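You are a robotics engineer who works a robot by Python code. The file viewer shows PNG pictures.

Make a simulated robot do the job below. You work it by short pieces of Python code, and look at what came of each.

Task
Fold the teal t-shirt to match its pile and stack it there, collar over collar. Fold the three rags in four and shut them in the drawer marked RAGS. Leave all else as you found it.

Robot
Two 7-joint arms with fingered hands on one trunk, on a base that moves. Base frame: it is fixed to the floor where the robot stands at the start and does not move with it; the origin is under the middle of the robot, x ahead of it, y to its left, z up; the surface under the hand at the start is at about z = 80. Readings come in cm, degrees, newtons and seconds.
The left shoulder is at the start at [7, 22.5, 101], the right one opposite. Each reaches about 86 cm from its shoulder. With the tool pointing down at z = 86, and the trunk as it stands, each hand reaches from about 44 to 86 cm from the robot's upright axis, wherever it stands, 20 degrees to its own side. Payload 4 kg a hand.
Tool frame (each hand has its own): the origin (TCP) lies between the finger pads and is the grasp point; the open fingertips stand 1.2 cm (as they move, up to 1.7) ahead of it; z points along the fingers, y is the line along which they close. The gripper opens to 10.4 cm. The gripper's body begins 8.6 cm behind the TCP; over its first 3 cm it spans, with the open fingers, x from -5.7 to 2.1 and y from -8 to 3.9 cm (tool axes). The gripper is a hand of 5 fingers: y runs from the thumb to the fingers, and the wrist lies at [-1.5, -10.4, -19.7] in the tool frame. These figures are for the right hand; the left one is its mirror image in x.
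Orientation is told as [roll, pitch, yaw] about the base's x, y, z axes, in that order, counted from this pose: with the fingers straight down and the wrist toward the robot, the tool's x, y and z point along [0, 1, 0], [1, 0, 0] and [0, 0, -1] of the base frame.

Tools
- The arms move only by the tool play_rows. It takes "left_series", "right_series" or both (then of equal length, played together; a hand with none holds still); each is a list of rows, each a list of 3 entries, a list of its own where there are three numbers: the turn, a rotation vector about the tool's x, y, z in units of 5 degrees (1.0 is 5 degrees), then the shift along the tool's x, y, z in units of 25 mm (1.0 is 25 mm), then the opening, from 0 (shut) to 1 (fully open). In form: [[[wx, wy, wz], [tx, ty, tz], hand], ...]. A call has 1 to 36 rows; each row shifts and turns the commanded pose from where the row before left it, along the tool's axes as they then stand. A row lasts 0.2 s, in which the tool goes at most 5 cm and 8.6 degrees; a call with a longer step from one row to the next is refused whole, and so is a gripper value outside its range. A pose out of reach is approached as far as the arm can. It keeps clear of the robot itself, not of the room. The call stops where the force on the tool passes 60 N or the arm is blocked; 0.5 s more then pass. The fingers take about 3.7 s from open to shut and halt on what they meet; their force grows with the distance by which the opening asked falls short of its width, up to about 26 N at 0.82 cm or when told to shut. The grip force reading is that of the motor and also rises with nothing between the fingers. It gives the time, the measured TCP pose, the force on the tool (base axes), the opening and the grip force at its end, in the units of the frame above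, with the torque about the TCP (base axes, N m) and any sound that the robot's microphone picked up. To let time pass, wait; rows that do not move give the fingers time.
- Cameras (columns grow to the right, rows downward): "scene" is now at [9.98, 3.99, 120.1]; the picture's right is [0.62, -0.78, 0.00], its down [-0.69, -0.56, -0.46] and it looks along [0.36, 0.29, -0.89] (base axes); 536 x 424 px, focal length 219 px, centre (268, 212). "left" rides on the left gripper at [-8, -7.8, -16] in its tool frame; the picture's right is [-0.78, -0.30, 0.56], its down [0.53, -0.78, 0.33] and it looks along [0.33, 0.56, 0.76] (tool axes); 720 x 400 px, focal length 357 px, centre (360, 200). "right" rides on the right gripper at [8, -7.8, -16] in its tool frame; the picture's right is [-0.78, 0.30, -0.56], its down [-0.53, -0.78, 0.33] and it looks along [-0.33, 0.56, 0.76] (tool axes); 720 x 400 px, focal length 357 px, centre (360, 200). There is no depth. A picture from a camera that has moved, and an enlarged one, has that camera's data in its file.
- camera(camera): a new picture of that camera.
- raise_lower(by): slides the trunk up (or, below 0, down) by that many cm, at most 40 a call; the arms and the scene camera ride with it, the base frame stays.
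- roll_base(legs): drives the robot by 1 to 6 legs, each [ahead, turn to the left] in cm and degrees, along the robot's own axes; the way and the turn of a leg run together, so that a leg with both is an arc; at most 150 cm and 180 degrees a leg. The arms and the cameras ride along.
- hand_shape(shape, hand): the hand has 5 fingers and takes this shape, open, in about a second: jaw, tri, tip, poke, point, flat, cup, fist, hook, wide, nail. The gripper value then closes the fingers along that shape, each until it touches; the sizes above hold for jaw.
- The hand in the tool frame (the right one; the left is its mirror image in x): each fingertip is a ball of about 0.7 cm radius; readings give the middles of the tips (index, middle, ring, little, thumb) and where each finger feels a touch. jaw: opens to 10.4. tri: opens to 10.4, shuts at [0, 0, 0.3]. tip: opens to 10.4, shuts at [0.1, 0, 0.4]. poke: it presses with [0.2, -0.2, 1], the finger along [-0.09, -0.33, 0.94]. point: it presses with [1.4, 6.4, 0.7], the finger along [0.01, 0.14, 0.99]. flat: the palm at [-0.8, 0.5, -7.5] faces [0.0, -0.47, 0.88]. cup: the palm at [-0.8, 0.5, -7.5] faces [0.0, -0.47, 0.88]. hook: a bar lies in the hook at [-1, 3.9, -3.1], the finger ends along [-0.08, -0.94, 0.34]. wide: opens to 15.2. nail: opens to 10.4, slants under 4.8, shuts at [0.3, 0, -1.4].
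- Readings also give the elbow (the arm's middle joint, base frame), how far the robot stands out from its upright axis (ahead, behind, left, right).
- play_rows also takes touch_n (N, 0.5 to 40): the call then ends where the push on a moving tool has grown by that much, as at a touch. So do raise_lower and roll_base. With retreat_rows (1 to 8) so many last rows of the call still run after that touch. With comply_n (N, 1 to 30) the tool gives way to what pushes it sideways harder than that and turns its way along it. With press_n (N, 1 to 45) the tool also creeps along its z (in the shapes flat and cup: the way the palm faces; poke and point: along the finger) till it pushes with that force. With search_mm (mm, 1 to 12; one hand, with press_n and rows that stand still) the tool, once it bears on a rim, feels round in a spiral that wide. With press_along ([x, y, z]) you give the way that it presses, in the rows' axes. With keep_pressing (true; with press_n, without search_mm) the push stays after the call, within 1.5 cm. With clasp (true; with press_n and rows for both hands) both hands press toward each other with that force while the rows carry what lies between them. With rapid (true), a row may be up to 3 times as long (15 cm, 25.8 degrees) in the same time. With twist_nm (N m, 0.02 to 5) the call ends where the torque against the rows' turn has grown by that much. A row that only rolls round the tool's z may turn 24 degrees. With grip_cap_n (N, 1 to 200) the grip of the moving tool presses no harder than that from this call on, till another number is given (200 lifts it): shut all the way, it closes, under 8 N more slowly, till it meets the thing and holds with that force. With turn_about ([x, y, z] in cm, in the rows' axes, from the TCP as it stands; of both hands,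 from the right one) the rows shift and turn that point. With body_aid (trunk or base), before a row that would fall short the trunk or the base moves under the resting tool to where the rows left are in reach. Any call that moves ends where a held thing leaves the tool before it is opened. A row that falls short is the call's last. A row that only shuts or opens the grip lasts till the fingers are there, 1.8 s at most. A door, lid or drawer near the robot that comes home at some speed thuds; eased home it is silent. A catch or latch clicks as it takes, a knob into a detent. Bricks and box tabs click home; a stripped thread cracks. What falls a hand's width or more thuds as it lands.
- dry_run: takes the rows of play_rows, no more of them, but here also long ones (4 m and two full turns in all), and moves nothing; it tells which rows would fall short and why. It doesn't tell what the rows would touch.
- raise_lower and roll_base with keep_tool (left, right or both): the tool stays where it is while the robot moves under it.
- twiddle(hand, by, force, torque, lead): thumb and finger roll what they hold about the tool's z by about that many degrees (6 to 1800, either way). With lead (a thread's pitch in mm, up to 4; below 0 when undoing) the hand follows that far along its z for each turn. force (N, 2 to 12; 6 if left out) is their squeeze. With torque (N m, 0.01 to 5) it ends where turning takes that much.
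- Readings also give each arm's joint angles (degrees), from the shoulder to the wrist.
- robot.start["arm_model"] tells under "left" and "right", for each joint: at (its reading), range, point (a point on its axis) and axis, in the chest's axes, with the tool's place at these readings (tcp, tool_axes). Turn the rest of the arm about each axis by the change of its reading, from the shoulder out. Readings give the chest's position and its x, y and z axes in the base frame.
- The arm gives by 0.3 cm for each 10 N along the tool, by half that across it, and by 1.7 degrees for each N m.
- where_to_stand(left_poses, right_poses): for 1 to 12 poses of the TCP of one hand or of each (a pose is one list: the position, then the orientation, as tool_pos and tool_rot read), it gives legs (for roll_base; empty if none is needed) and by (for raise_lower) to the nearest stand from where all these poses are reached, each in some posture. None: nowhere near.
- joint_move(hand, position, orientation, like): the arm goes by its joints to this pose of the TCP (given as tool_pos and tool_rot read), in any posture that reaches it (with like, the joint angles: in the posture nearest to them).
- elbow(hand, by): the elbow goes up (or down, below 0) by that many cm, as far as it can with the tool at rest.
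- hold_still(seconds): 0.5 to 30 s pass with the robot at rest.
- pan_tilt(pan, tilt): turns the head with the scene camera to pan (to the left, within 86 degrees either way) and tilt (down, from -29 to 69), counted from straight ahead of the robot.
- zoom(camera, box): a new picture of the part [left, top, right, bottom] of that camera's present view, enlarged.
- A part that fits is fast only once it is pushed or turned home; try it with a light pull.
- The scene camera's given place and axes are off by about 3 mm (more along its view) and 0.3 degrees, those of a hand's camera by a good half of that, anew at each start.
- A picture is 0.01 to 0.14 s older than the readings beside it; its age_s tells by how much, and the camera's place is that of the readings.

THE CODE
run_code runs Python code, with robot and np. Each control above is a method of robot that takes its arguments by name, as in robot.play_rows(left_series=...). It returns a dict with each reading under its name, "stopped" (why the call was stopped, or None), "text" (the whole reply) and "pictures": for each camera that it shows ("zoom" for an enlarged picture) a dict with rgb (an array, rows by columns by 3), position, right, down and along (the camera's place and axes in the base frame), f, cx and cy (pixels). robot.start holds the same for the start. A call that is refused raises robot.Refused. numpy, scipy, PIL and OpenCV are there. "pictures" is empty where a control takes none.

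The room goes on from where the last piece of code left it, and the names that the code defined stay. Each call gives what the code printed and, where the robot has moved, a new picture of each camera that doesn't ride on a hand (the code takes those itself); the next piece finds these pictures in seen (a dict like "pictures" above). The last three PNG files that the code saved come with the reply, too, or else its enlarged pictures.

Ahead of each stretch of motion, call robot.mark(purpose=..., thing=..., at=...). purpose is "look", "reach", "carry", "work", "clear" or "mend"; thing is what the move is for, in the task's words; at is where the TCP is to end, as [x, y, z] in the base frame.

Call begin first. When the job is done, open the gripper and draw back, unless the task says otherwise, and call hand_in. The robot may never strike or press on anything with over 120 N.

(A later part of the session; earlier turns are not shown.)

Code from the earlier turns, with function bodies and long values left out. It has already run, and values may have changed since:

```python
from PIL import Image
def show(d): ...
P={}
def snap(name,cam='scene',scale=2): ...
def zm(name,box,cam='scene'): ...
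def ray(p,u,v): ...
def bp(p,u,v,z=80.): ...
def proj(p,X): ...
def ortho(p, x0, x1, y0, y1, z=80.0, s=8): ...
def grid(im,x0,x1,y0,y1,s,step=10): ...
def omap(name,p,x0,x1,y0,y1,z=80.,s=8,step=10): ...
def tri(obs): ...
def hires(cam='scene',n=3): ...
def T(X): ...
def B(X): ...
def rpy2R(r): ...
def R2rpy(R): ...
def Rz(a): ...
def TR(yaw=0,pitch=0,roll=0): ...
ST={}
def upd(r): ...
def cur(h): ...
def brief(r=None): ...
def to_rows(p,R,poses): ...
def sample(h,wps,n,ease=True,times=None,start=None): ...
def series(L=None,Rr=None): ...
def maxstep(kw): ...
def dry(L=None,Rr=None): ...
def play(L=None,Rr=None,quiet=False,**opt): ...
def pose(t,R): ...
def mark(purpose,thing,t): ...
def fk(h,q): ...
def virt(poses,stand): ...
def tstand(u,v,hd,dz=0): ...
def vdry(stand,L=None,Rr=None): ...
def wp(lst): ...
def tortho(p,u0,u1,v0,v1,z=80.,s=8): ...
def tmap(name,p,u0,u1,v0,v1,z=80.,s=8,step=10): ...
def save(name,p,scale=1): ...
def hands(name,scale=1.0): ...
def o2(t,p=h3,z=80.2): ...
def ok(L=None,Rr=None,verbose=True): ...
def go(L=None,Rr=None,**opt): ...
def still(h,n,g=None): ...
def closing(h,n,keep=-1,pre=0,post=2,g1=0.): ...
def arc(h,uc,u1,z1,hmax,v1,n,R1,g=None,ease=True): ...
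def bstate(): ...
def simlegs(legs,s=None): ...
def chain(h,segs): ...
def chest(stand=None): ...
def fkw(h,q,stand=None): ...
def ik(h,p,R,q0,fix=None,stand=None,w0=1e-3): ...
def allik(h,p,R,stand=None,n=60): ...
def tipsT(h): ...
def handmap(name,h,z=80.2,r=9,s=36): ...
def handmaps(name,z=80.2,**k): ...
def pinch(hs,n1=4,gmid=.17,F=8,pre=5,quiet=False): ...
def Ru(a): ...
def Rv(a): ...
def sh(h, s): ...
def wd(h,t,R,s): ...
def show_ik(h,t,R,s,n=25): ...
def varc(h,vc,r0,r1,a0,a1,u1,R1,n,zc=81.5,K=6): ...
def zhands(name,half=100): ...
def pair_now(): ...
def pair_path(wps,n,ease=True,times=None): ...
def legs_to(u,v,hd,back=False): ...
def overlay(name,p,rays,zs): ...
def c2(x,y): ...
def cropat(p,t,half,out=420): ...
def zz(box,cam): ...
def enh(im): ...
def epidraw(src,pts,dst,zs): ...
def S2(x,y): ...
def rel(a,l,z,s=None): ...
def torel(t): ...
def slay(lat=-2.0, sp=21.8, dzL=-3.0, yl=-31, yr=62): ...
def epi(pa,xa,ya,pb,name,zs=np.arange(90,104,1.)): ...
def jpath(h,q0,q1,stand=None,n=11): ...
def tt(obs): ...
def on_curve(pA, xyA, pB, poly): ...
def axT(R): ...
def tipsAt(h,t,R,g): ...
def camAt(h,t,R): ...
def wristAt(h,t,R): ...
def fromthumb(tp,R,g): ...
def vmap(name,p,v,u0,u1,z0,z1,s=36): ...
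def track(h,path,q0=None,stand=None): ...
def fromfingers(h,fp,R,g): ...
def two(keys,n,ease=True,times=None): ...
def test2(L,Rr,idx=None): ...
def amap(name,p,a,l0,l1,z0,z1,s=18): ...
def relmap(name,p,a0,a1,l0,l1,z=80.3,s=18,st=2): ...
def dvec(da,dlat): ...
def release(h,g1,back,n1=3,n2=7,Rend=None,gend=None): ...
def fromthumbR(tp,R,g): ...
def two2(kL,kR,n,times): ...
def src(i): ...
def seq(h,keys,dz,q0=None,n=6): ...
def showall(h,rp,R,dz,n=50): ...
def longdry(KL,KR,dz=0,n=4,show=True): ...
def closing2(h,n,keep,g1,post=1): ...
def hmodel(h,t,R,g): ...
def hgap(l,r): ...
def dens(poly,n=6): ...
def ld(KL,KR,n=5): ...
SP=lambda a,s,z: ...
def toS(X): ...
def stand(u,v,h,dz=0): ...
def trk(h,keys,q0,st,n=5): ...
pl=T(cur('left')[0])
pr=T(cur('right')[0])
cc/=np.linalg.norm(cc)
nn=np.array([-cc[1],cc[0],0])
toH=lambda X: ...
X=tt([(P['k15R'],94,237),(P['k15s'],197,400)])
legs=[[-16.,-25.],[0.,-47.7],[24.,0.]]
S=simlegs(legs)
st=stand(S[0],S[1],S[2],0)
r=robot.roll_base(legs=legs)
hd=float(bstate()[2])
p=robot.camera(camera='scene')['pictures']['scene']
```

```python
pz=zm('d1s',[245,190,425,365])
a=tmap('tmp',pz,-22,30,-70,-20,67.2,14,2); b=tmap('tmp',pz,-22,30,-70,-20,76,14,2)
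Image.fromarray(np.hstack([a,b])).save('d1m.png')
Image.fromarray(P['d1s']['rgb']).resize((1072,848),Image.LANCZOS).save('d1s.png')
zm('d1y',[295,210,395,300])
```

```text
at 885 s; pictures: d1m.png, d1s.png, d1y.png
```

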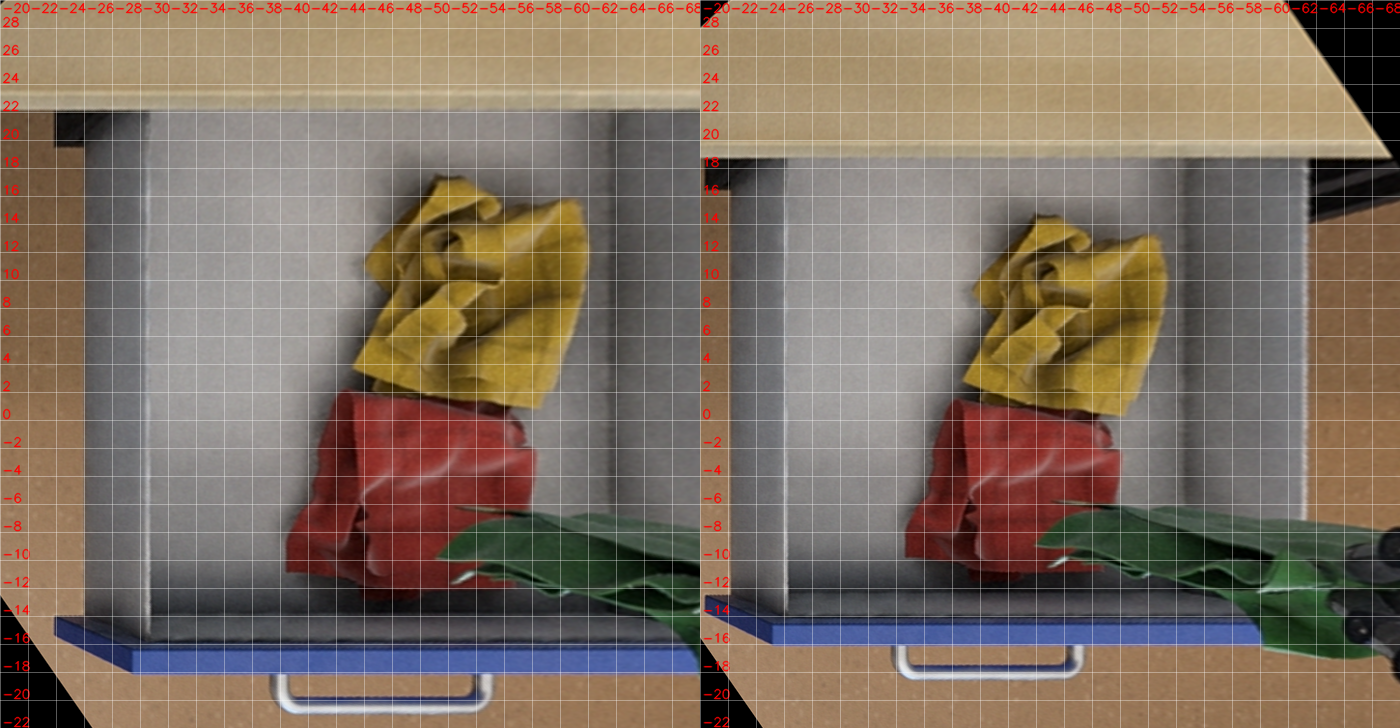

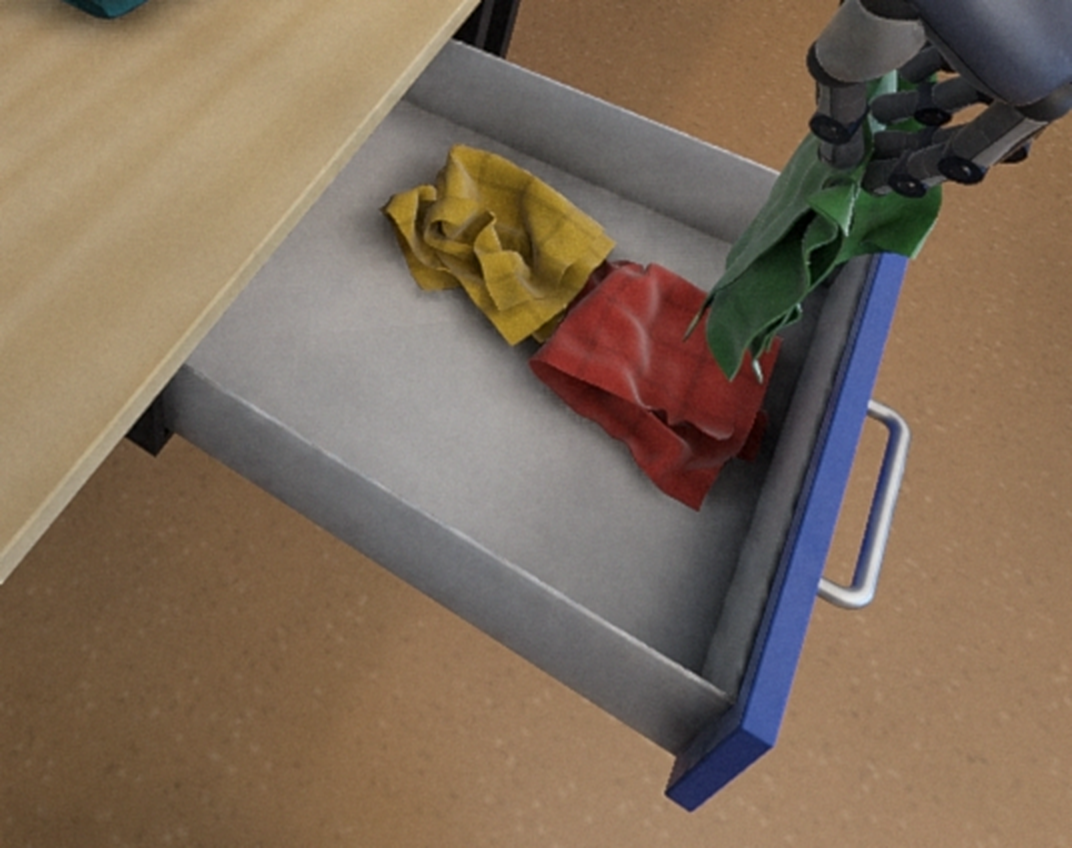

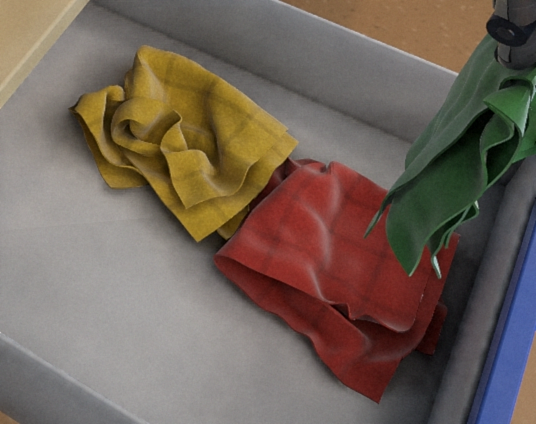

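```python
def boxd(S,rr,lo,hi):
    d=np.linalg.norm(np.maximum(np.maximum(np.array(lo)-S,S-np.array(hi)),0),axis=1)-rr; return d.min()
BOX={'table':((18,-90,76),(95,90,80)),'lwall':((-14,-26.7,66),(30,-26,76.2)),'rwall':((-14,-64.2,66),(30,-63.3,76.2)),'front':((-16,-66,65),(-14,-24,77.3)),'floor':((-14,-64,60),(30,-26,67))}
def clear(h,path):
    out={k:99 for k in BOX}
    for p,R,g in path:
        S,rr=hmodel(h,T(p),R,g)
        for k,(lo,hi) in BOX.items(): out[k]=min(out[k],round(float(boxd(S,rr,lo,hi)),1))
    return out
vc=-36.3; dv=(0,1,0)
keys=[((-5.5,vc,91),dv,8.35,TR(-180,6,13),TR(-2,-5,0)),
      ((-5,vc,85.2),dv,8.35,TR(-180,13,13),TR(-2,-13,0)),
      ((-2.2,vc,82.4),dv,8.35,TR(-180,14,13),TR(-2,-14,0)),
      ((1.8,vc,78.6),dv,8.35,TR(-180,12,13),TR(-2,-14,0)),
      ((5.7,vc,74),dv,8.35,TR(-180,7,12),TR(-2,-11,0)),
      ((8.3,vc,70.2),dv,8.35,TR(-180,2,11),TR(-2,-8,0))]
L,Rr=two(keys,30,times=[2,3.2,4.3,5.7,7.2,8.4])
print(test2(L,Rr),clear('left',L),clear('right',Rr),min(hgap((T(a[0]),a[1],0),(T(b[0]),b[1],0))[0] for a,b in zip(L,Rr)))
print(clear('left',[(L[-1][0]+B([2,0,0]),L[-1][1],.2)]))
```

```text
left [[80, 25, -77, 106, 90, -58, -29], [63, 35, -77, 104, 94, -45, -50], [58, 39, -79, 98, 96, -47, -62], [57, 39, -82, 93, 93, -48, -65]] elb z [105, 97, 96, 96] maxerr 0.0
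right [[72, 36, -61, 95, 89, -78, -21], [69, 25, -71, 86, 78, -76, -20], [64, 15, -74, 73, 73, -67, -23], [60, 10, -74, 65, 72, -59, -27]] elb z [102, 99, 96, 94] maxerr 0.0
True {'table': 1.3, 'lwall': 2.1, 'rwall': 26.5, 'front': 10.2, 'floor': 2.0} {'table': 5.0, 'lwall': 9.3, 'rwall': 17.0, 'front': 10.3, 'floor': 2.0} 1.9
{'table': -0.1, 'lwall': 2.1, 'rwall': 26.5, 'front': 19.4, 'floor': 2.1}
at 885 s; pictures: scene
```

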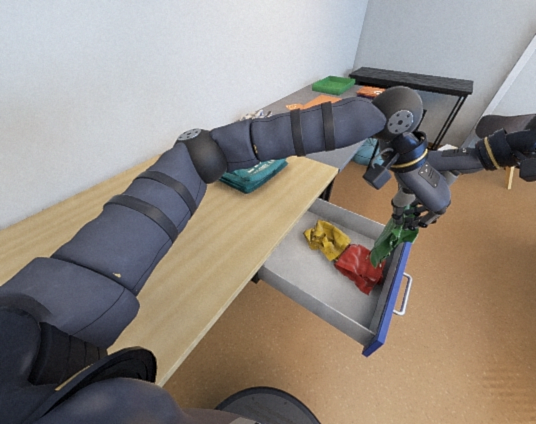

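```python
L,Rr=two(keys[:2],11,times=[2,3.2])
r=go(L,Rr)
pz=zm('d2s',[290,200,440,360])
hands('d2')
```

```text
t 887.7 stopped None base [-13.03, 9.73, -56.0] chest z 110.57
  left T [ -5.04 -32.04  85.19] rot [ 12.9 -12.8 180. ] F [-0.4, -0.6, -0.5] w 0.39 ff 11.4 elb [ 35. -12. 100.] q [67, 30, -77, 105, 90, -47, -40]
  right T [ -5.05 -40.36  85.25] rot [-0.2 13.1 -1.9] F [0.2, 0.2, -0.4] w 0.39 ff 26.1 elb [-38. -28. 101.] q [70, 31, -67, 92, 81, -79, -20]
  > left joints allow a turn about the tool's z of: [100.0, -120.0]
  > right joints allow a turn about the tool's z of: [90.0, -140.0]
at 888 s; pictures: scene, d2s.png, d2.png
```

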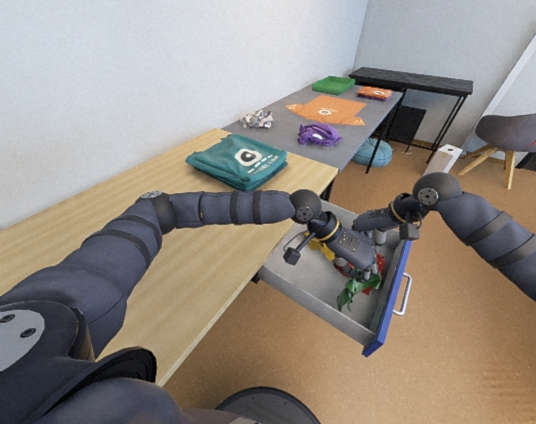

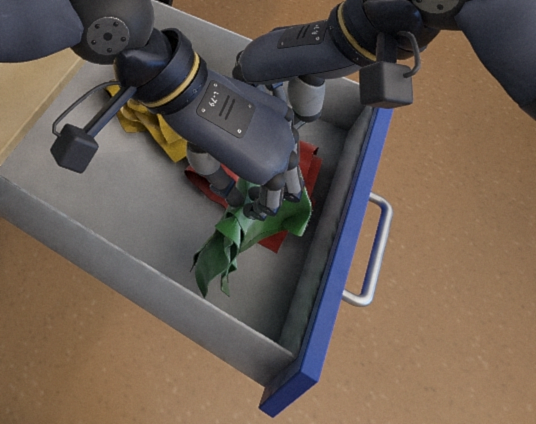

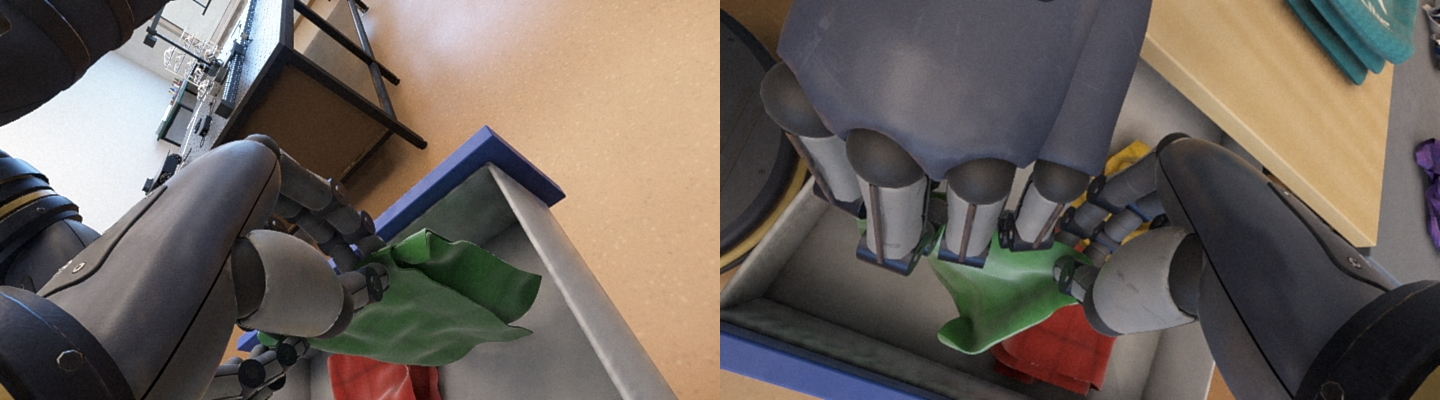

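```python
keys=[((-3.4,vc,83.2),dv,8.35,TR(-180,14,13),TR(-2,-14,0)),
      ((-0.6,vc,80.8),dv,8.35,TR(-180,14,13),TR(-2,-14,0)),
      ((2.6,vc,77.6),dv,8.35,TR(-180,10,13),TR(-2,-14,0)),
      ((6.0,vc,73.6),dv,8.35,TR(-180,3,12),TR(-2,-12,0)),
      ((8.5,vc,70.0),dv,8.35,TR(-180,-4,11),TR(-2,-9,0))]
L,Rr=two(keys,18,times=[1,2.2,3.5,5,6.2])
print(test2(L,Rr),clear('left',L),clear('right',Rr),min(hgap((T(a[0]),a[1],0),(T(b[0]),b[1],0))[0] for a,b in zip(L,Rr)))
r=go(L,Rr)
pz=zm('d3s',[270,215,400,345])
hands('d3')
```

```text
left [[63, 33, -77, 104, 93, -46, -48], [60, 38, -78, 101, 94, -46, -58], [60, 38, -81, 97, 90, -49, -59], [60, 37, -84, 94, 86, -50, -58]] elb z [98, 97, 97, 96] maxerr 0.0
right [[68, 27, -70, 87, 78, -77, -20], [66, 18, -73, 78, 74, -72, -21], [62, 12, -74, 69, 72, -65, -24], [60, 8, -74, 63, 71, -60, -28]] elb z [100, 98, 95, 94] maxerr 0.0
True {'table': 2.4, 'lwall': 2.0, 'rwall': 26.5, 'front': 10.3, 'floor': 1.7} {'table': 4.7, 'lwall': 9.2, 'rwall': 17.0, 'front': 10.4, 'floor': 1.7} 2.0
t 892.9 stopped None base [-13.03, 9.73, -56.0] chest z 110.46
  left T [  8.45 -32.2   69.93] rot [  11.1    3.9 -179.9] F [0.0, 0.9, -1.0] w 0.39 ff 11.4 elb [38. -7. 97.] q [60, 37, -84, 94, 86, -50, -58]
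  right T [  8.61 -40.48  70.07] rot [ 0.1  9.  -2.1] F [0.0, -1.1, 0.8] w 0.39 ff 25.5 elb [-26. -27.  95.] q [60, 8, -74, 63, 72, -60, -27]
  > left joints allow a turn about the tool's z of: [60.0, -170.0]
  > right joints allow a turn about the tool's z of: [70.0, -40.0]
at 893 s; pictures: scene, d3s.png, d3.png
```

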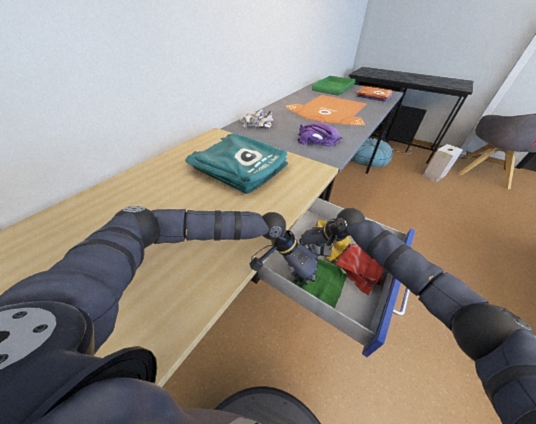

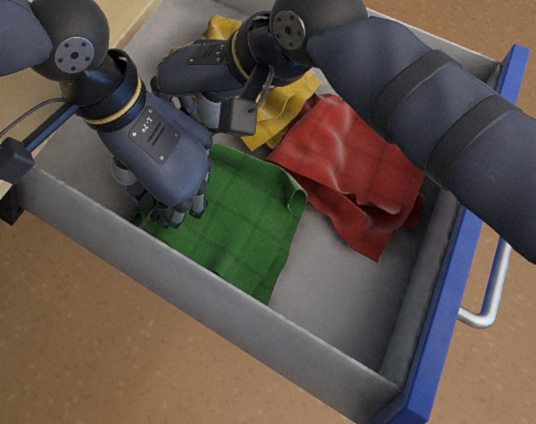

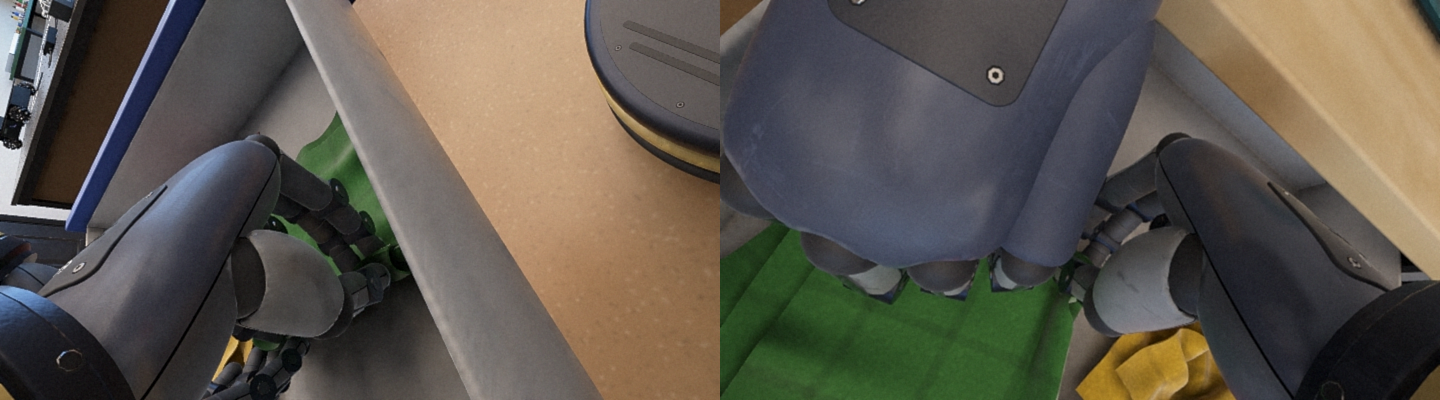

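```python
pl=T(cur('left')[0]); pr=T(cur('right')[0])
Rl1=TR(-180,-11,9); Rr1=TR(-2,-4,0)
fl=pl+[-.75,0,-.75]; tr0=pr+[-.8,0,-.7]
L=chain('left',[([(fromfingers('left',fl,Rl1,.22),Rl1,.22)],6),([(fromfingers('left',fl+[1.3,0,-.1],Rl1,.22),Rl1,.22)],3),([((9.3,-32.4,74),Rl1,.22),((10,-31,87),TR(-168,-2,9),.25)],8)])
Rr=chain('right',[([(fromthumb(tr0,Rr1,.22),Rr1,.22)],6),([(fromthumb(tr0+[1.3,0,-.1],Rr1,.22),Rr1,.22)],3),([((10,-40.6,74),Rr1,.22),((-2,-47,87),TR(-2,6,0),.25)],8)])
print(test2(L,Rr),clear('left',L),clear('right',Rr),min(hgap((T(a[0]),a[1],a[2]),(T(b[0]),b[1],b[2]))[0] for a,b in zip(L,Rr)))
```

```text
left [[62, 36, -86, 95, 82, -54, -52], [63, 37, -87, 94, 82, -55, -53], [69, 39, -82, 102, 85, -60, -44], [74, 46, -76, 111, 91, -61, -33]] elb z [97, 97, 101, 104] maxerr 0.0
right [[58, 9, -73, 63, 73, -57, -30], [58, 6, -73, 60, 73, -56, -31], [64, 17, -68, 76, 77, -63, -26], [66, 29, -58, 78, 90, -68, -38]] elb z [93, 93, 96, 99] maxerr 0.0
True {'table': 1.7, 'lwall': 2.0, 'rwall': 26.2, 'front': 17.4, 'floor': 1.2} {'table': 2.2, 'lwall': 8.2, 'rwall': 16.5, 'front': 12.8, 'floor': 1.1} 1.7
at 893 s; pictures: scene
```

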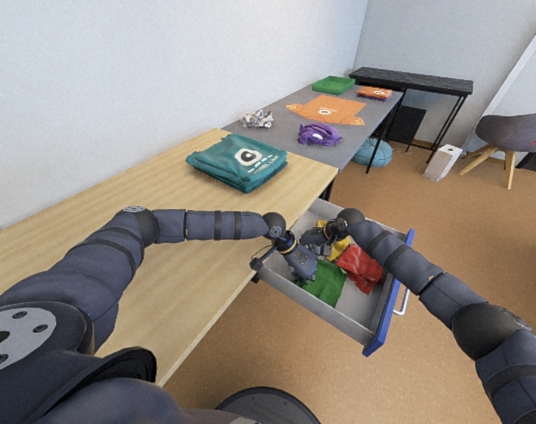

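```python
L=chain('left',[([(fromfingers('left',fl,Rl1,.22),Rl1,.22)],6),([(fromfingers('left',fl+[1.3,0,-.1],Rl1,.22),Rl1,.22)],3),([((9.3,-32.4,74),Rl1,.22),((10.5,-32,83),TR(-170,-4,8),.25),((15,-32,89),TR(-145,0,5),.28)],11)])
Rr=chain('right',[([(fromthumb(tr0,Rr1,.22),Rr1,.22)],6),([(fromthumb(tr0+[1.3,0,-.1],Rr1,.22),Rr1,.22)],3),([((10,-40.6,74),Rr1,.22),((4,-43,82),TR(-8,2,0),.25),((-4,-46,87),TR(-25,8,0),.28)],11)])
print(test2(L,Rr),clear('left',L),clear('right',Rr),min(hgap((T(a[0]),a[1],a[2]),(T(b[0]),b[1],b[2]))[0] for a,b in zip(L,Rr)))
mark('clear','green rag',(-4,-46,87))
r=go(L,Rr)
pz=zm('d4s',[275,205,405,335])
hands('d4')
```

```text
left [[63, 35, -87, 95, 81, -55, -51], [67, 37, -85, 98, 84, -59, -48], [73, 46, -77, 108, 89, -60, -30], [75, 53, -75, 113, 85, -59, -12]] elb z [97, 99, 103, 105] maxerr 0.0
right [[58, 9, -73, 62, 73, -56, -31], [61, 10, -72, 67, 73, -60, -26], [63, 25, -65, 84, 76, -62, -18], [62, 38, -59, 96, 71, -59, -4]] elb z [93, 95, 97, 98] maxerr 0.0
True {'table': 1.7, 'lwall': 2.0, 'rwall': 26.1, 'front': 17.6, 'floor': 1.2} {'table': 2.2, 'lwall': 8.2, 'rwall': 16.7, 'front': 11.3, 'floor': 1.1} 1.3
t 897.4 stopped None base [-13.03, 9.73, -56.0] chest z 110.43
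  left T [ 15.   -31.96  89.05] rot [   4.9   -0.1 -144.8] F [-1.9, 0.8, -1.0] w 2.91 ff 0.0 elb [ 44.  -3. 106.] q [75, 54, -75, 113, 85, -59, -12]
  right T [ -4.06 -45.92  86.98] rot [  0.3  -7.9 -24.8] F [0.6, 0.4, -0.6] w 2.89 ff 0.0 elb [-43. -26.  99.] q [62, 38, -60, 96, 72, -58, -4]
  > left joints allow a turn about the tool's z of: [170.0, -160.0]
  > right joints allow a turn about the tool's z of: [170.0, -150.0]
at 897 s; pictures: scene, d4s.png, d4.png
```

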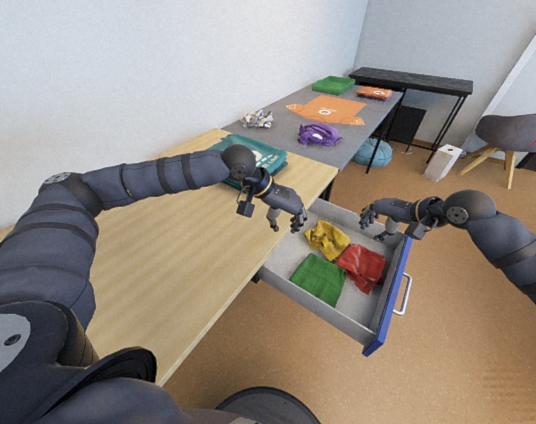

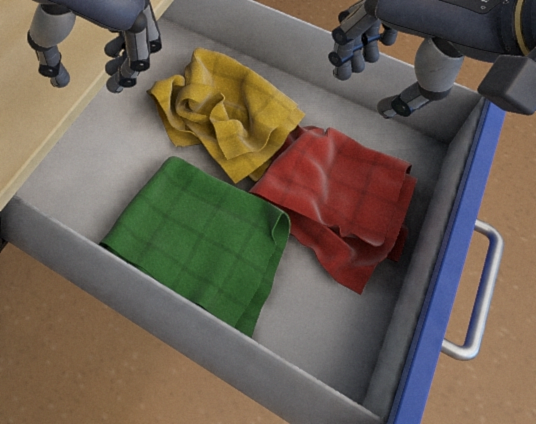

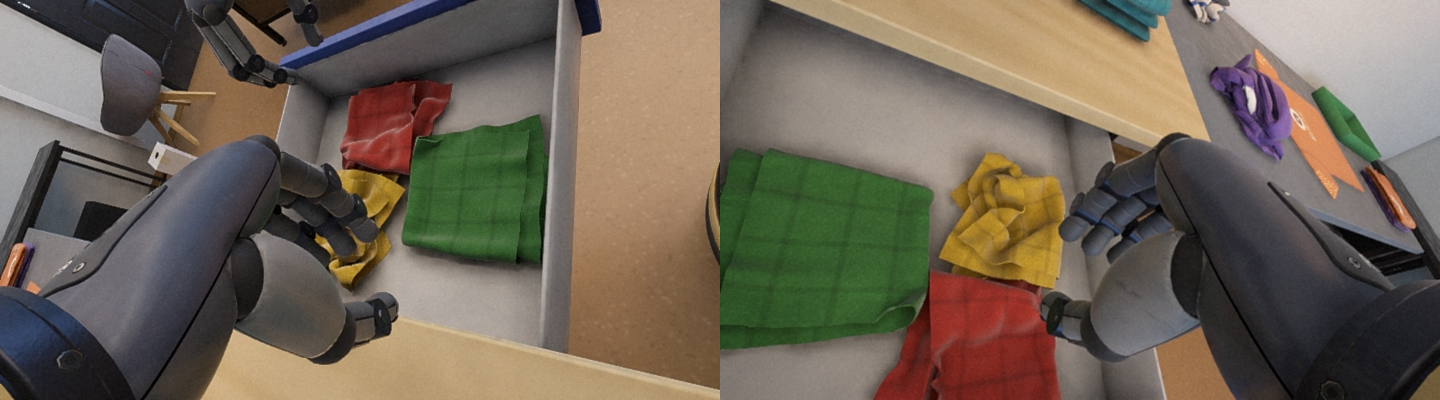

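```python
a=zm('d4ra',[320,70,480,185],'left'); b=zm('d4rb',[130,255,380,400],'right')
Image.fromarray(np.hstack([a['rgb'],b['rgb']])).save('d4r.png')
y1=zm('d4yb',[190,140,380,300],'right'); y2=zm('d4ys',[300,215,356,265]); y3=zm('d4ya',[300,155,440,300],'left')
Image.fromarray(np.hstack([y1['rgb'],y3['rgb']])).save('d4y.png')
Image.fromarray(y2['rgb']).resize((1072,848),Image.LANCZOS).save('d4ys.png')
Image.fromarray(np.hstack([a['rgb'],b['rgb']])).save('d4r.png')
```

```text
at 897 s; pictures: d4y.png, d4ys.png, d4r.png
```

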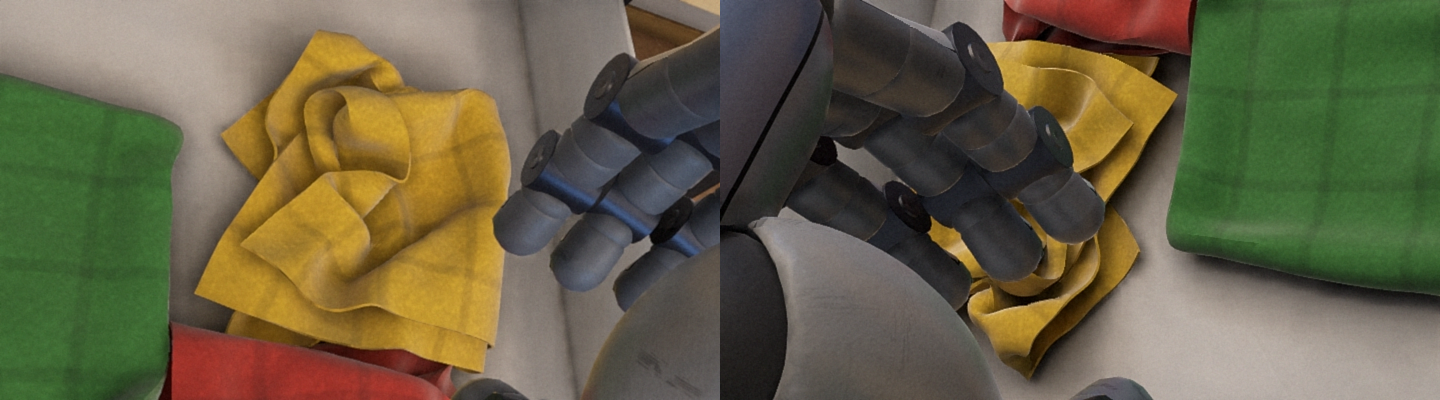

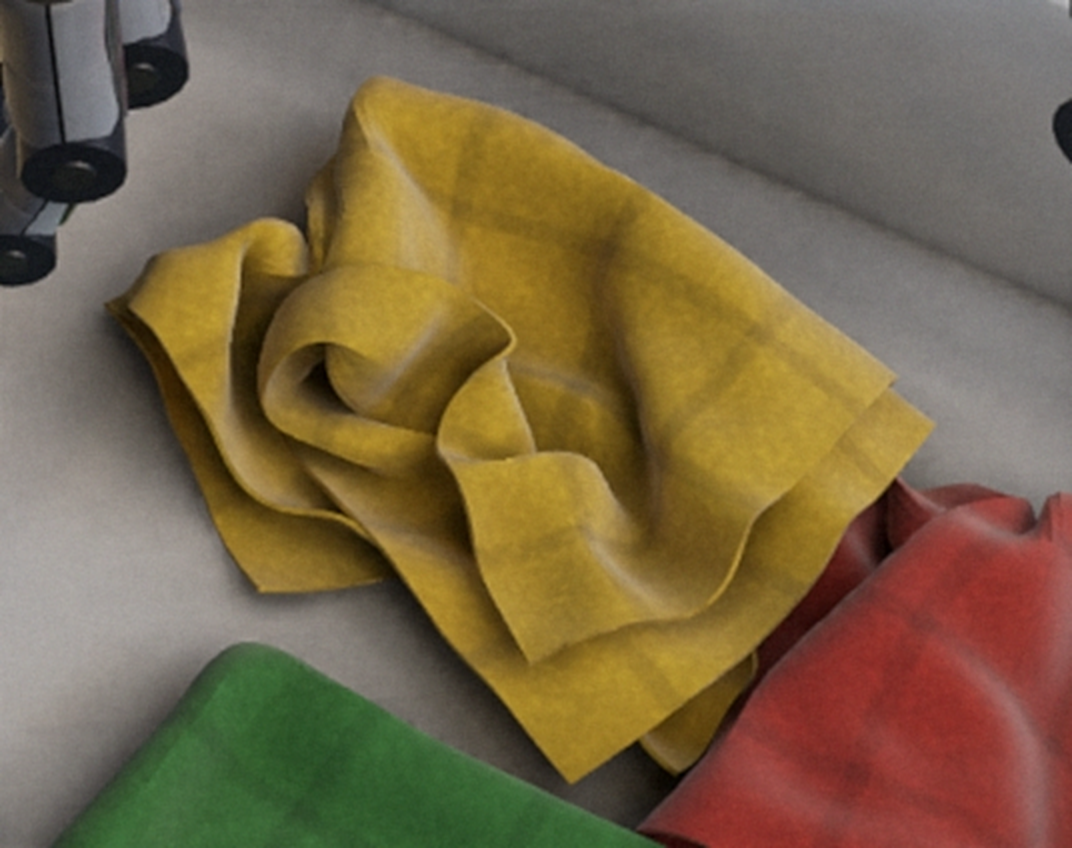

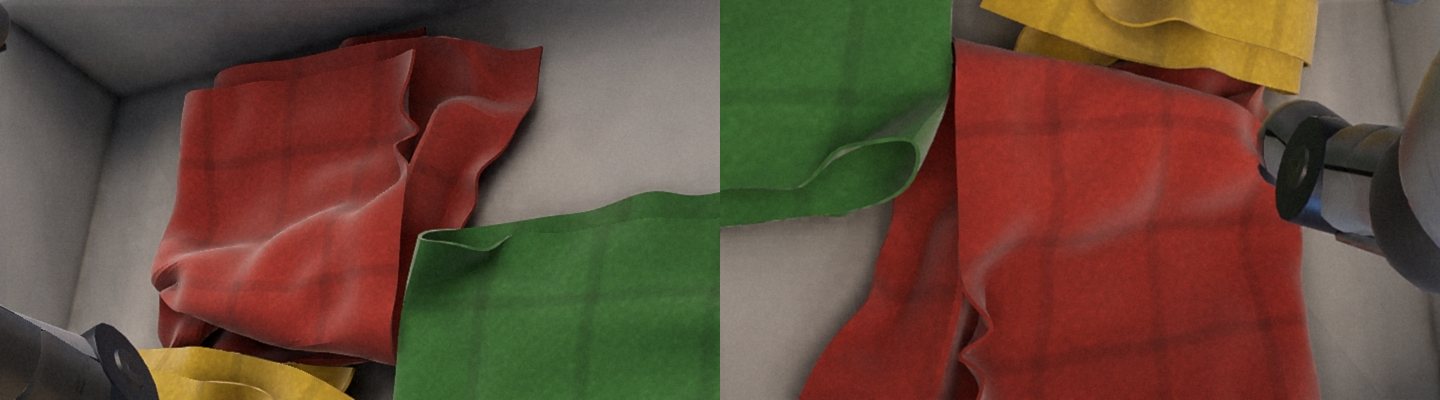

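```python
Ys,Yb,Ya=P['d4ys'],P['d4yb'],P['d4ya']
print('D',tt([(Ys,265,331),(Yb,241,244),(Ya,412,122)]))
print('C',tt([(Ys,287,391),(Yb,195,293),(Ya,456,94)]))
print('A',tt([(Ys,129,296),(Yb,221,133),(Ya,420,252)]))
edC=[(195,293),(215,255),(240,208),(275,160),(303,130)]
for xy in [(265,368),(240,342),(210,305),(180,262)]: print('C edge',on_curve(Ys,xy,Yb,edC)[:2])
hmC=[(195,293),(230,306),(280,325),(340,344),(420,361),(484,373)]
for xy in [(310,377),(340,358),(380,327),(430,258)]: print('C hem',on_curve(Ys,xy,Yb,hmC)[:2])
edD=[(241,244),(265,220),(295,195),(325,175)]
for xy in [(250,305),(238,270),(228,237)]: print('D edge',on_curve(Ys,xy,Yb,edD)[:2])
hmD=[(241,244),(275,266),(300,290),(318,306),(345,310),(380,305),(420,320)]
for xy in [(290,319),(320,311),(350,303),(372,275)]: print('D hem',on_curve(Ys,xy,Yb,hmD)[:2])
print('green corner',tt([(Ys,120,322),(Yb,180,128)]))
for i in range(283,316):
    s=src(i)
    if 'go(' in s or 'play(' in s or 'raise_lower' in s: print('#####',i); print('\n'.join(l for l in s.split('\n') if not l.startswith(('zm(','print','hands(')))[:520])
```

```text
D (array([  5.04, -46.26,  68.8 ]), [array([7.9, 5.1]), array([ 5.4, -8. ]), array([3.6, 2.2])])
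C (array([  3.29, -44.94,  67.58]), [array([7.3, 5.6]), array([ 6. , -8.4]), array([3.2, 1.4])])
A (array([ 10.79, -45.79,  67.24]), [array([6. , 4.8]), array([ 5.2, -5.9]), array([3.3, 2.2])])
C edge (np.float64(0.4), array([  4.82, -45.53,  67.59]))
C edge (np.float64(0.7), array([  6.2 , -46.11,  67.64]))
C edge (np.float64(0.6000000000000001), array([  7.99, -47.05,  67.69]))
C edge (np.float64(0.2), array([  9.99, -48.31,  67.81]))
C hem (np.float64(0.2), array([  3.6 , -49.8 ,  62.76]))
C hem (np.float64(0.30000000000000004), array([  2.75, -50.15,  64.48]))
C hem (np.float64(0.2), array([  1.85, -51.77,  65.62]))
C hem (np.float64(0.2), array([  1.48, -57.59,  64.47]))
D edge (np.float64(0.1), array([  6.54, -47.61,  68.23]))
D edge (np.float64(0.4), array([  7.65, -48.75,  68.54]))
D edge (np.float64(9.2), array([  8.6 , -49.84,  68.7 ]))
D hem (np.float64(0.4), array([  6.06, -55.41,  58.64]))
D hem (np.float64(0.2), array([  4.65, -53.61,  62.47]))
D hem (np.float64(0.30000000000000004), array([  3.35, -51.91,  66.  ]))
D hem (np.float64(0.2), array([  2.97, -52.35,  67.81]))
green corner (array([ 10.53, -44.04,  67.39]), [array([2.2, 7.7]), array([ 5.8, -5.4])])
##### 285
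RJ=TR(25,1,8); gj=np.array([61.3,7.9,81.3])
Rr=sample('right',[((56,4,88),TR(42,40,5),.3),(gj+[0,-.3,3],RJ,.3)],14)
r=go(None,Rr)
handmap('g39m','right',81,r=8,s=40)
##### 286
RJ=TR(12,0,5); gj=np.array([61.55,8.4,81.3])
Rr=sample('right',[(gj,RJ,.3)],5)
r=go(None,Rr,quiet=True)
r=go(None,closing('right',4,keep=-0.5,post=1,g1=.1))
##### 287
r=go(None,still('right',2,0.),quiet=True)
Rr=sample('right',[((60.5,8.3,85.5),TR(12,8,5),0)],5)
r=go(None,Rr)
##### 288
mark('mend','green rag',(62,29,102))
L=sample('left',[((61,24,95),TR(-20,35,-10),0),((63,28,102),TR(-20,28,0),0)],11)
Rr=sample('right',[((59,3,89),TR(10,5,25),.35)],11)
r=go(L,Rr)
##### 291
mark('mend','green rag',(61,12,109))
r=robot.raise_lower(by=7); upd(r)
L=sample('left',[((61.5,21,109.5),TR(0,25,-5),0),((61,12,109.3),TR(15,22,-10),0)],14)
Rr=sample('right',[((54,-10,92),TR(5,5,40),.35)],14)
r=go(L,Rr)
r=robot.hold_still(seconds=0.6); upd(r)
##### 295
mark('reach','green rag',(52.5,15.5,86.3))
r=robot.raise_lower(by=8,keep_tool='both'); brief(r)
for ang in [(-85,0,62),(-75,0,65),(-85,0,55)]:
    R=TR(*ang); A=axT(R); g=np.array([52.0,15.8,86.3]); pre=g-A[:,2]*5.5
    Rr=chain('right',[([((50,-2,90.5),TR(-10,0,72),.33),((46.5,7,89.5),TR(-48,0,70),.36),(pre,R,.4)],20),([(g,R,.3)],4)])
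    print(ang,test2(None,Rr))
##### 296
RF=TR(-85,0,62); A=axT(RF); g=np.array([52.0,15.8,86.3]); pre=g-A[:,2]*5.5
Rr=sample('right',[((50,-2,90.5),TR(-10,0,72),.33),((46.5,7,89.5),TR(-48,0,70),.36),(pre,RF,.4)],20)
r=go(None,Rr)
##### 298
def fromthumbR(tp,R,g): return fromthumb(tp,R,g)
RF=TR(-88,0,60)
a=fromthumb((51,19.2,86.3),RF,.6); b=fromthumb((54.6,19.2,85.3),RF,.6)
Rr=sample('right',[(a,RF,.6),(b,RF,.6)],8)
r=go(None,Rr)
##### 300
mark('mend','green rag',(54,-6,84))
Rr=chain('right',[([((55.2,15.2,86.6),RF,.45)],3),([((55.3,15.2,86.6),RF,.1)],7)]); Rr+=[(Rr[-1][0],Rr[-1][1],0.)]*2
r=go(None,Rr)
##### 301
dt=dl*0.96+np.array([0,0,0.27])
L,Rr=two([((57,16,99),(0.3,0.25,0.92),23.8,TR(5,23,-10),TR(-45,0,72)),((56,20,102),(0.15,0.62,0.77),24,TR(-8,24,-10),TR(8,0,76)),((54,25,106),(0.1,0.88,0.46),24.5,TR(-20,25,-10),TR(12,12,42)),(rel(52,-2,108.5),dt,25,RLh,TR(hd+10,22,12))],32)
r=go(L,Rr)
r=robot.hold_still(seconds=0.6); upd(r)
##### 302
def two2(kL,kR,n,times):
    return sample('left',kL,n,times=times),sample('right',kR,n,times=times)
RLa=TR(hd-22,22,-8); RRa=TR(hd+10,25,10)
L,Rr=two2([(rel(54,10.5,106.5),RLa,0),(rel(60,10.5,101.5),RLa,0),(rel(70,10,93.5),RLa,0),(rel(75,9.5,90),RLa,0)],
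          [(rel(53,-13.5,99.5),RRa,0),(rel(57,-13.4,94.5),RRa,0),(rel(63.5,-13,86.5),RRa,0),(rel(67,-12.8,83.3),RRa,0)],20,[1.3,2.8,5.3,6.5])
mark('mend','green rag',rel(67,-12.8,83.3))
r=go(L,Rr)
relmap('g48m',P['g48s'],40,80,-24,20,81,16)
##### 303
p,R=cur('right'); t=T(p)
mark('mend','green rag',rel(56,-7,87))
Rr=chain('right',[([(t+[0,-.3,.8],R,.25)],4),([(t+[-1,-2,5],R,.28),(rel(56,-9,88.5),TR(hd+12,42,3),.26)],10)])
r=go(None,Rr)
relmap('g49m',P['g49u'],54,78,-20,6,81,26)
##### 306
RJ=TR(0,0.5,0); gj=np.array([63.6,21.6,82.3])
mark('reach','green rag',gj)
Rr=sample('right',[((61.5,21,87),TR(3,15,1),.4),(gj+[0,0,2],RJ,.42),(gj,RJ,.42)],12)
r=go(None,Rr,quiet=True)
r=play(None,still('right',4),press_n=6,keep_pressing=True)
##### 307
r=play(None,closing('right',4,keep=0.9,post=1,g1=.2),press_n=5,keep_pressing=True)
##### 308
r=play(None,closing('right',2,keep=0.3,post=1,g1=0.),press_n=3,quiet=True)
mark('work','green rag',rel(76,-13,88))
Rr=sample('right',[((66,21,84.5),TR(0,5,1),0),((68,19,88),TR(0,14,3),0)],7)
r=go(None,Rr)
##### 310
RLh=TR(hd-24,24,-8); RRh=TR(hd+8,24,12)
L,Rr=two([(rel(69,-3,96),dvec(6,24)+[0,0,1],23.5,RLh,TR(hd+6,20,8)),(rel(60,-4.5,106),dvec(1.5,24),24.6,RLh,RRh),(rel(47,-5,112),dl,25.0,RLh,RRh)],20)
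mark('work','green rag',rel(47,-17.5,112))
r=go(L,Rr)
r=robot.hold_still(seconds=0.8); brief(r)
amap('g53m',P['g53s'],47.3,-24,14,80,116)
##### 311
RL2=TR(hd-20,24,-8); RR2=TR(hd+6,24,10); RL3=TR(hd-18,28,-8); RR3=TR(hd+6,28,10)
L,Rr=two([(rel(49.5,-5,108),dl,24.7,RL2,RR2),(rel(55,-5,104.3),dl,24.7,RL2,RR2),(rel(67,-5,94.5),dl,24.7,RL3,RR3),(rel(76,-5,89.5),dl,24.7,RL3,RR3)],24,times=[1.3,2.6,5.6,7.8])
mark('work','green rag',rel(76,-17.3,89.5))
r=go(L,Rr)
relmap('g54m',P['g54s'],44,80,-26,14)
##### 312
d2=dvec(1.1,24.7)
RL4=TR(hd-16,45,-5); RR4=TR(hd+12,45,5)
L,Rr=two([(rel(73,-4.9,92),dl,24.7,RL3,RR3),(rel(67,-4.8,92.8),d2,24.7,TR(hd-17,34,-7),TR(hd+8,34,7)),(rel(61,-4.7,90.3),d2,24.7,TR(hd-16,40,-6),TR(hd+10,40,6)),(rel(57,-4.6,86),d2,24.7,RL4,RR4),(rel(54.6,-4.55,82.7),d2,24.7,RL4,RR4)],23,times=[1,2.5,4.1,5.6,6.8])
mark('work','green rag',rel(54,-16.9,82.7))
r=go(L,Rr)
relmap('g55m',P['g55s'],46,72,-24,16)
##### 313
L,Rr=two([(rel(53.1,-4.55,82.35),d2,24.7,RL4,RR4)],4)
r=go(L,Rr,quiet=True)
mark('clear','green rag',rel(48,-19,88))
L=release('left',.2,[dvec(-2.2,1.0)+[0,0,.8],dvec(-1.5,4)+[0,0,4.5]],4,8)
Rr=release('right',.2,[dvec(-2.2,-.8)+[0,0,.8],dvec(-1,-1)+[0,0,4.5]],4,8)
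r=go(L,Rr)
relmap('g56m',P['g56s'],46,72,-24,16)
at 897 s; pictures: none, as the robot has not moved
```

```python
D=np.array([5.04,-46.26,68.8]); RD=TR(-72,0.5,0); yd=axT(RD)[:,1]
gD=D+0.95*np.array([yd[0],yd[1],0]); gD[2]=69.3
print(gD,tipsAt('left',gD,RD,.28).round(1))
RW=TR(hd+20,15,45)
L=sample('left',[((9.5,-41,85),TR(-108,0,2),.28),((6,-46.6,78),TR(-78,0,0),.28),(gD+[0,0,3.2],RD,.28)],17)
Rr=sample('right',[((-14,-44,88),TR(-38,10,18),.3),(rel(48,-28,88),RW,.33)],12); Rr+=[Rr[-1]]*5
print(test2(L,Rr),clear('left',L),clear('right',Rr),min(hgap((T(a[0]),a[1],a[2]),(T(b[0]),b[1],b[2]))[0] for a,b in zip(L,Rr)))
```

```text
[  5.33 -47.16  69.3 ] [[  5.4 -49.4  69. ]
 [  7.1 -48.9  68.9]
 [  8.7 -48.5  69.3]
 [ 10.  -47.9  70.8]
 [  4.6 -45.   69. ]]
left [[75, 44, -77, 108, 68, -60, 15], [73, 32, -79, 100, 50, -67, 43], [69, 18, -80, 86, 36, -74, 66], [63, 12, -83, 76, 28, -73, 76]] elb z [104, 102, 99, 95] maxerr 0.0
right [[53, 55, -51, 100, 91, -54, -3], [32, 71, -39, 102, 122, -43, -17], [19, 78, -32, 103, 141, -39, -29], [19, 78, -32, 103, 141, -39, -29]] elb z [99, 101, 103, 103] maxerr 0.01
True {'table': 5.9, 'lwall': 12.4, 'rwall': 10.9, 'front': 11.5, 'floor': 4.4} {'table': 20.8, 'lwall': 18.1, 'rwall': 17.1, 'front': 9.2, 'floor': 18.7} 15.1
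at 897 s; pictures: scene
```

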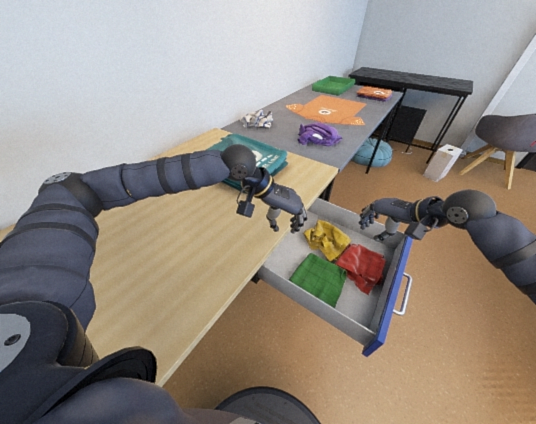

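```python
RW=TR(hd+32,14,18)
Rr=sample('right',[(rel(53,-23,90),RW,.33)],11); Rr+=[Rr[-1]]*6
print(test2(L,Rr),min(hgap((T(a[0]),a[1],a[2]),(T(b[0]),b[1],b[2]))[0] for a,b in zip(L,Rr)))
mark('mend','yellow rag',gD)
r=go(L,Rr)
a=handmap(None,'left',68.6,r=8,s=40); Image.fromarray(a).save('y1m.png')
zm('y1a',[300,200,500,380],'left')
hands('y1')
```

```text
left [[75, 44, -77, 108, 68, -60, 15], [73, 32, -79, 100, 50, -67, 43], [69, 18, -80, 86, 36, -74, 66], [63, 12, -83, 76, 28, -73, 76]] elb z [104, 102, 99, 95] maxerr 0.0
right [[57, 51, -55, 103, 80, -54, 0], [49, 65, -49, 108, 91, -47, 0], [48, 68, -48, 108, 95, -45, 0], [48, 68, -48, 108, 95, -45, 0]] elb z [99, 101, 102, 102] maxerr 0.0
True 9.0
t 901.3 stopped None base [-13.03, 9.73, -56.0] chest z 110.53
  left T [  5.29 -47.11  72.5 ] rot [  0.   -0.4 -72.2] F [0.5, 0.2, 0.1] w 2.91 ff 0.0 elb [ 26. -16.  96.] q [64, 12, -84, 76, 29, -72, 76]
  right T [-19.26 -43.05  89.94] rot [ 17.8 -14.1 -45.1] F [1.1, -0.7, -0.8] w 3.42 ff 0.2 elb [-56. -15. 102.] q [46, 67, -46, 108, 94, -46, 0]
  > left joints allow a turn about the tool's z of: [110.0, -70.0]
  > right joints allow a turn about the tool's z of: [160.0, -170.0]
at 901 s; pictures: scene, y1m.png, y1a.png, y1.png
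```

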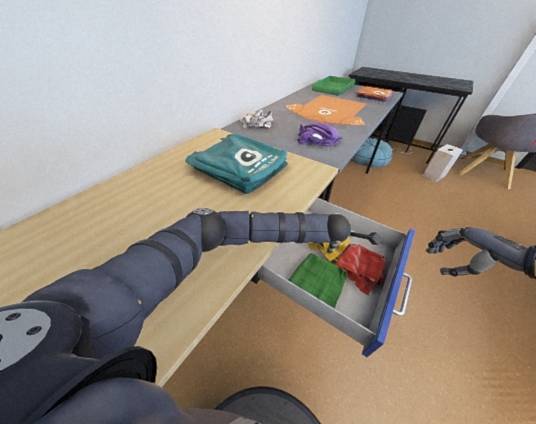

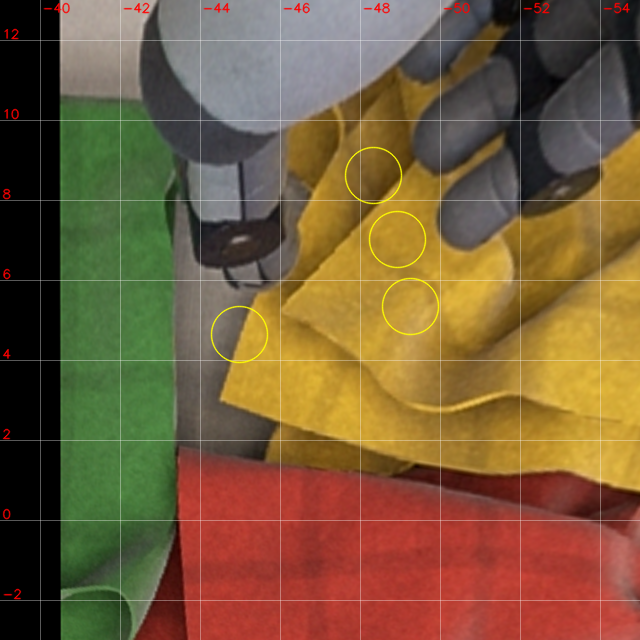

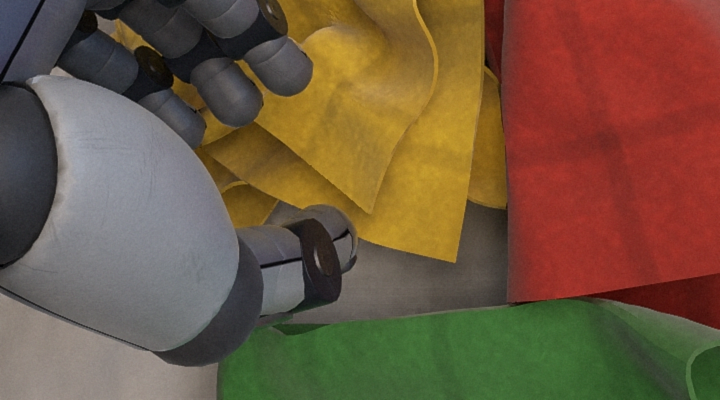

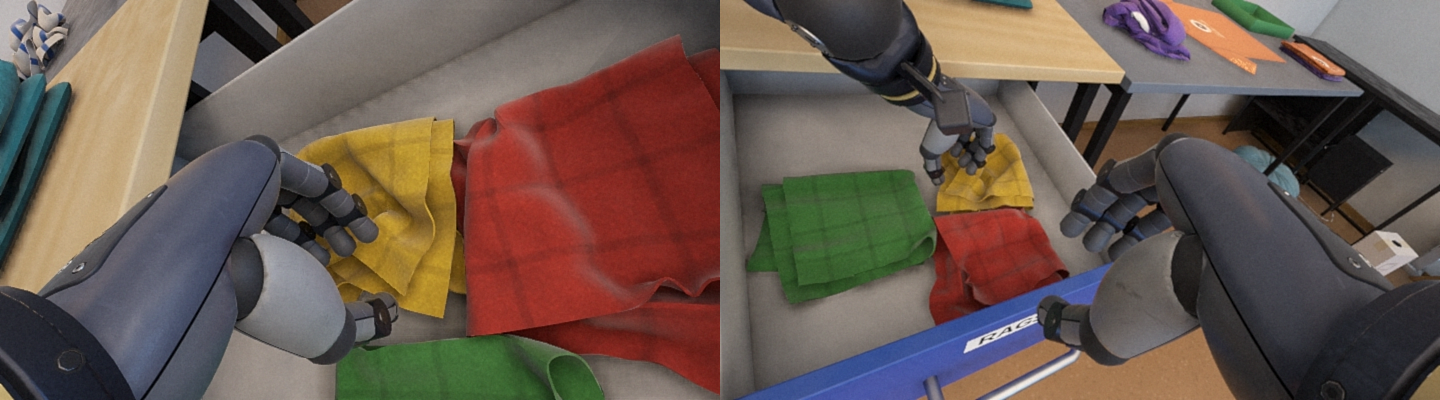

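```python
print('D',tt([(P['y1a'],372,213),(Ya,412,122)]),tt([(P['y1a'],372,213),(Ys,265,331)]))
print('C',tt([(P['y1a'],457,262),(Ya,456,94)]),tt([(P['y1a'],457,262),(Ys,287,391)]))
for xy in [(400,248),(360,238),(290,203)]: print('C edge',on_curve(P['y1a'],xy,Ya,[(456,94),(440,120),(415,160),(385,200)])[:2],on_curve(P['y1a'],xy,Ys,[(287,391),(265,368),(240,342),(210,305),(180,262)])[:2])
for xy in [(340,188),(300,158),(260,125)]: print('D edge',on_curve(P['y1a'],xy,Ys,[(265,331),(250,305),(238,270),(228,237),(220,220)])[:2])
for xy in [(385,175),(400,140),(428,105),(436,60)]: print('D hem',on_curve(P['y1a'],xy,Ys,[(265,331),(290,319),(320,311),(350,303),(365,285),(377,258),(400,238)])[:2])
```

```text
D (array([  5.  , -46.04,  69.19]), [array([-4.1, -4.2]), array([ 2.9, -1.2])]) (array([  5.24, -46.09,  68.87]), [array([-6.8, -3.2]), array([2. , 4.6])])
C (array([  3.29, -44.71,  67.99]), [array([-4.5, -4.3]), array([ 2.8, -1.5])]) (array([  3.44, -44.69,  67.85]), [array([-7.6, -2.6]), array([2.8, 4.4])])
C edge (np.float64(0.6000000000000001), array([  4.51, -45.04,  68.49])) (np.float64(0.4), array([  4.67, -45.09,  68.14]))
C edge (np.float64(0.2), array([  5.56, -45.4 ,  68.71])) (np.float64(0.2), array([  5.78, -45.48,  68.28]))
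C edge (np.float64(0.7000000000000001), array([  7.68, -46.63,  68.78])) (np.float64(0.2), array([  8.06, -46.78,  68.2 ]))
D edge (np.float64(0.6000000000000001), array([  6.  , -46.8 ,  68.79]))
D edge (np.float64(0.5), array([  7.11, -47.81,  69.04]))
D edge (np.float64(0.5), array([  8.21, -48.93,  69.44]))
D hem (np.float64(10.0), array([  2.6 , -45.89,  73.21]))
D hem (np.float64(8.9), array([  2.7 , -46.93,  71.99]))
D hem (np.float64(20.5), array([  2.76, -48.28,  70.19]))
D hem (np.float64(7.8999999999999995), array([  3.09, -50.2 ,  67.99]))
at 901 s; pictures: none, as the robot has not moved
```

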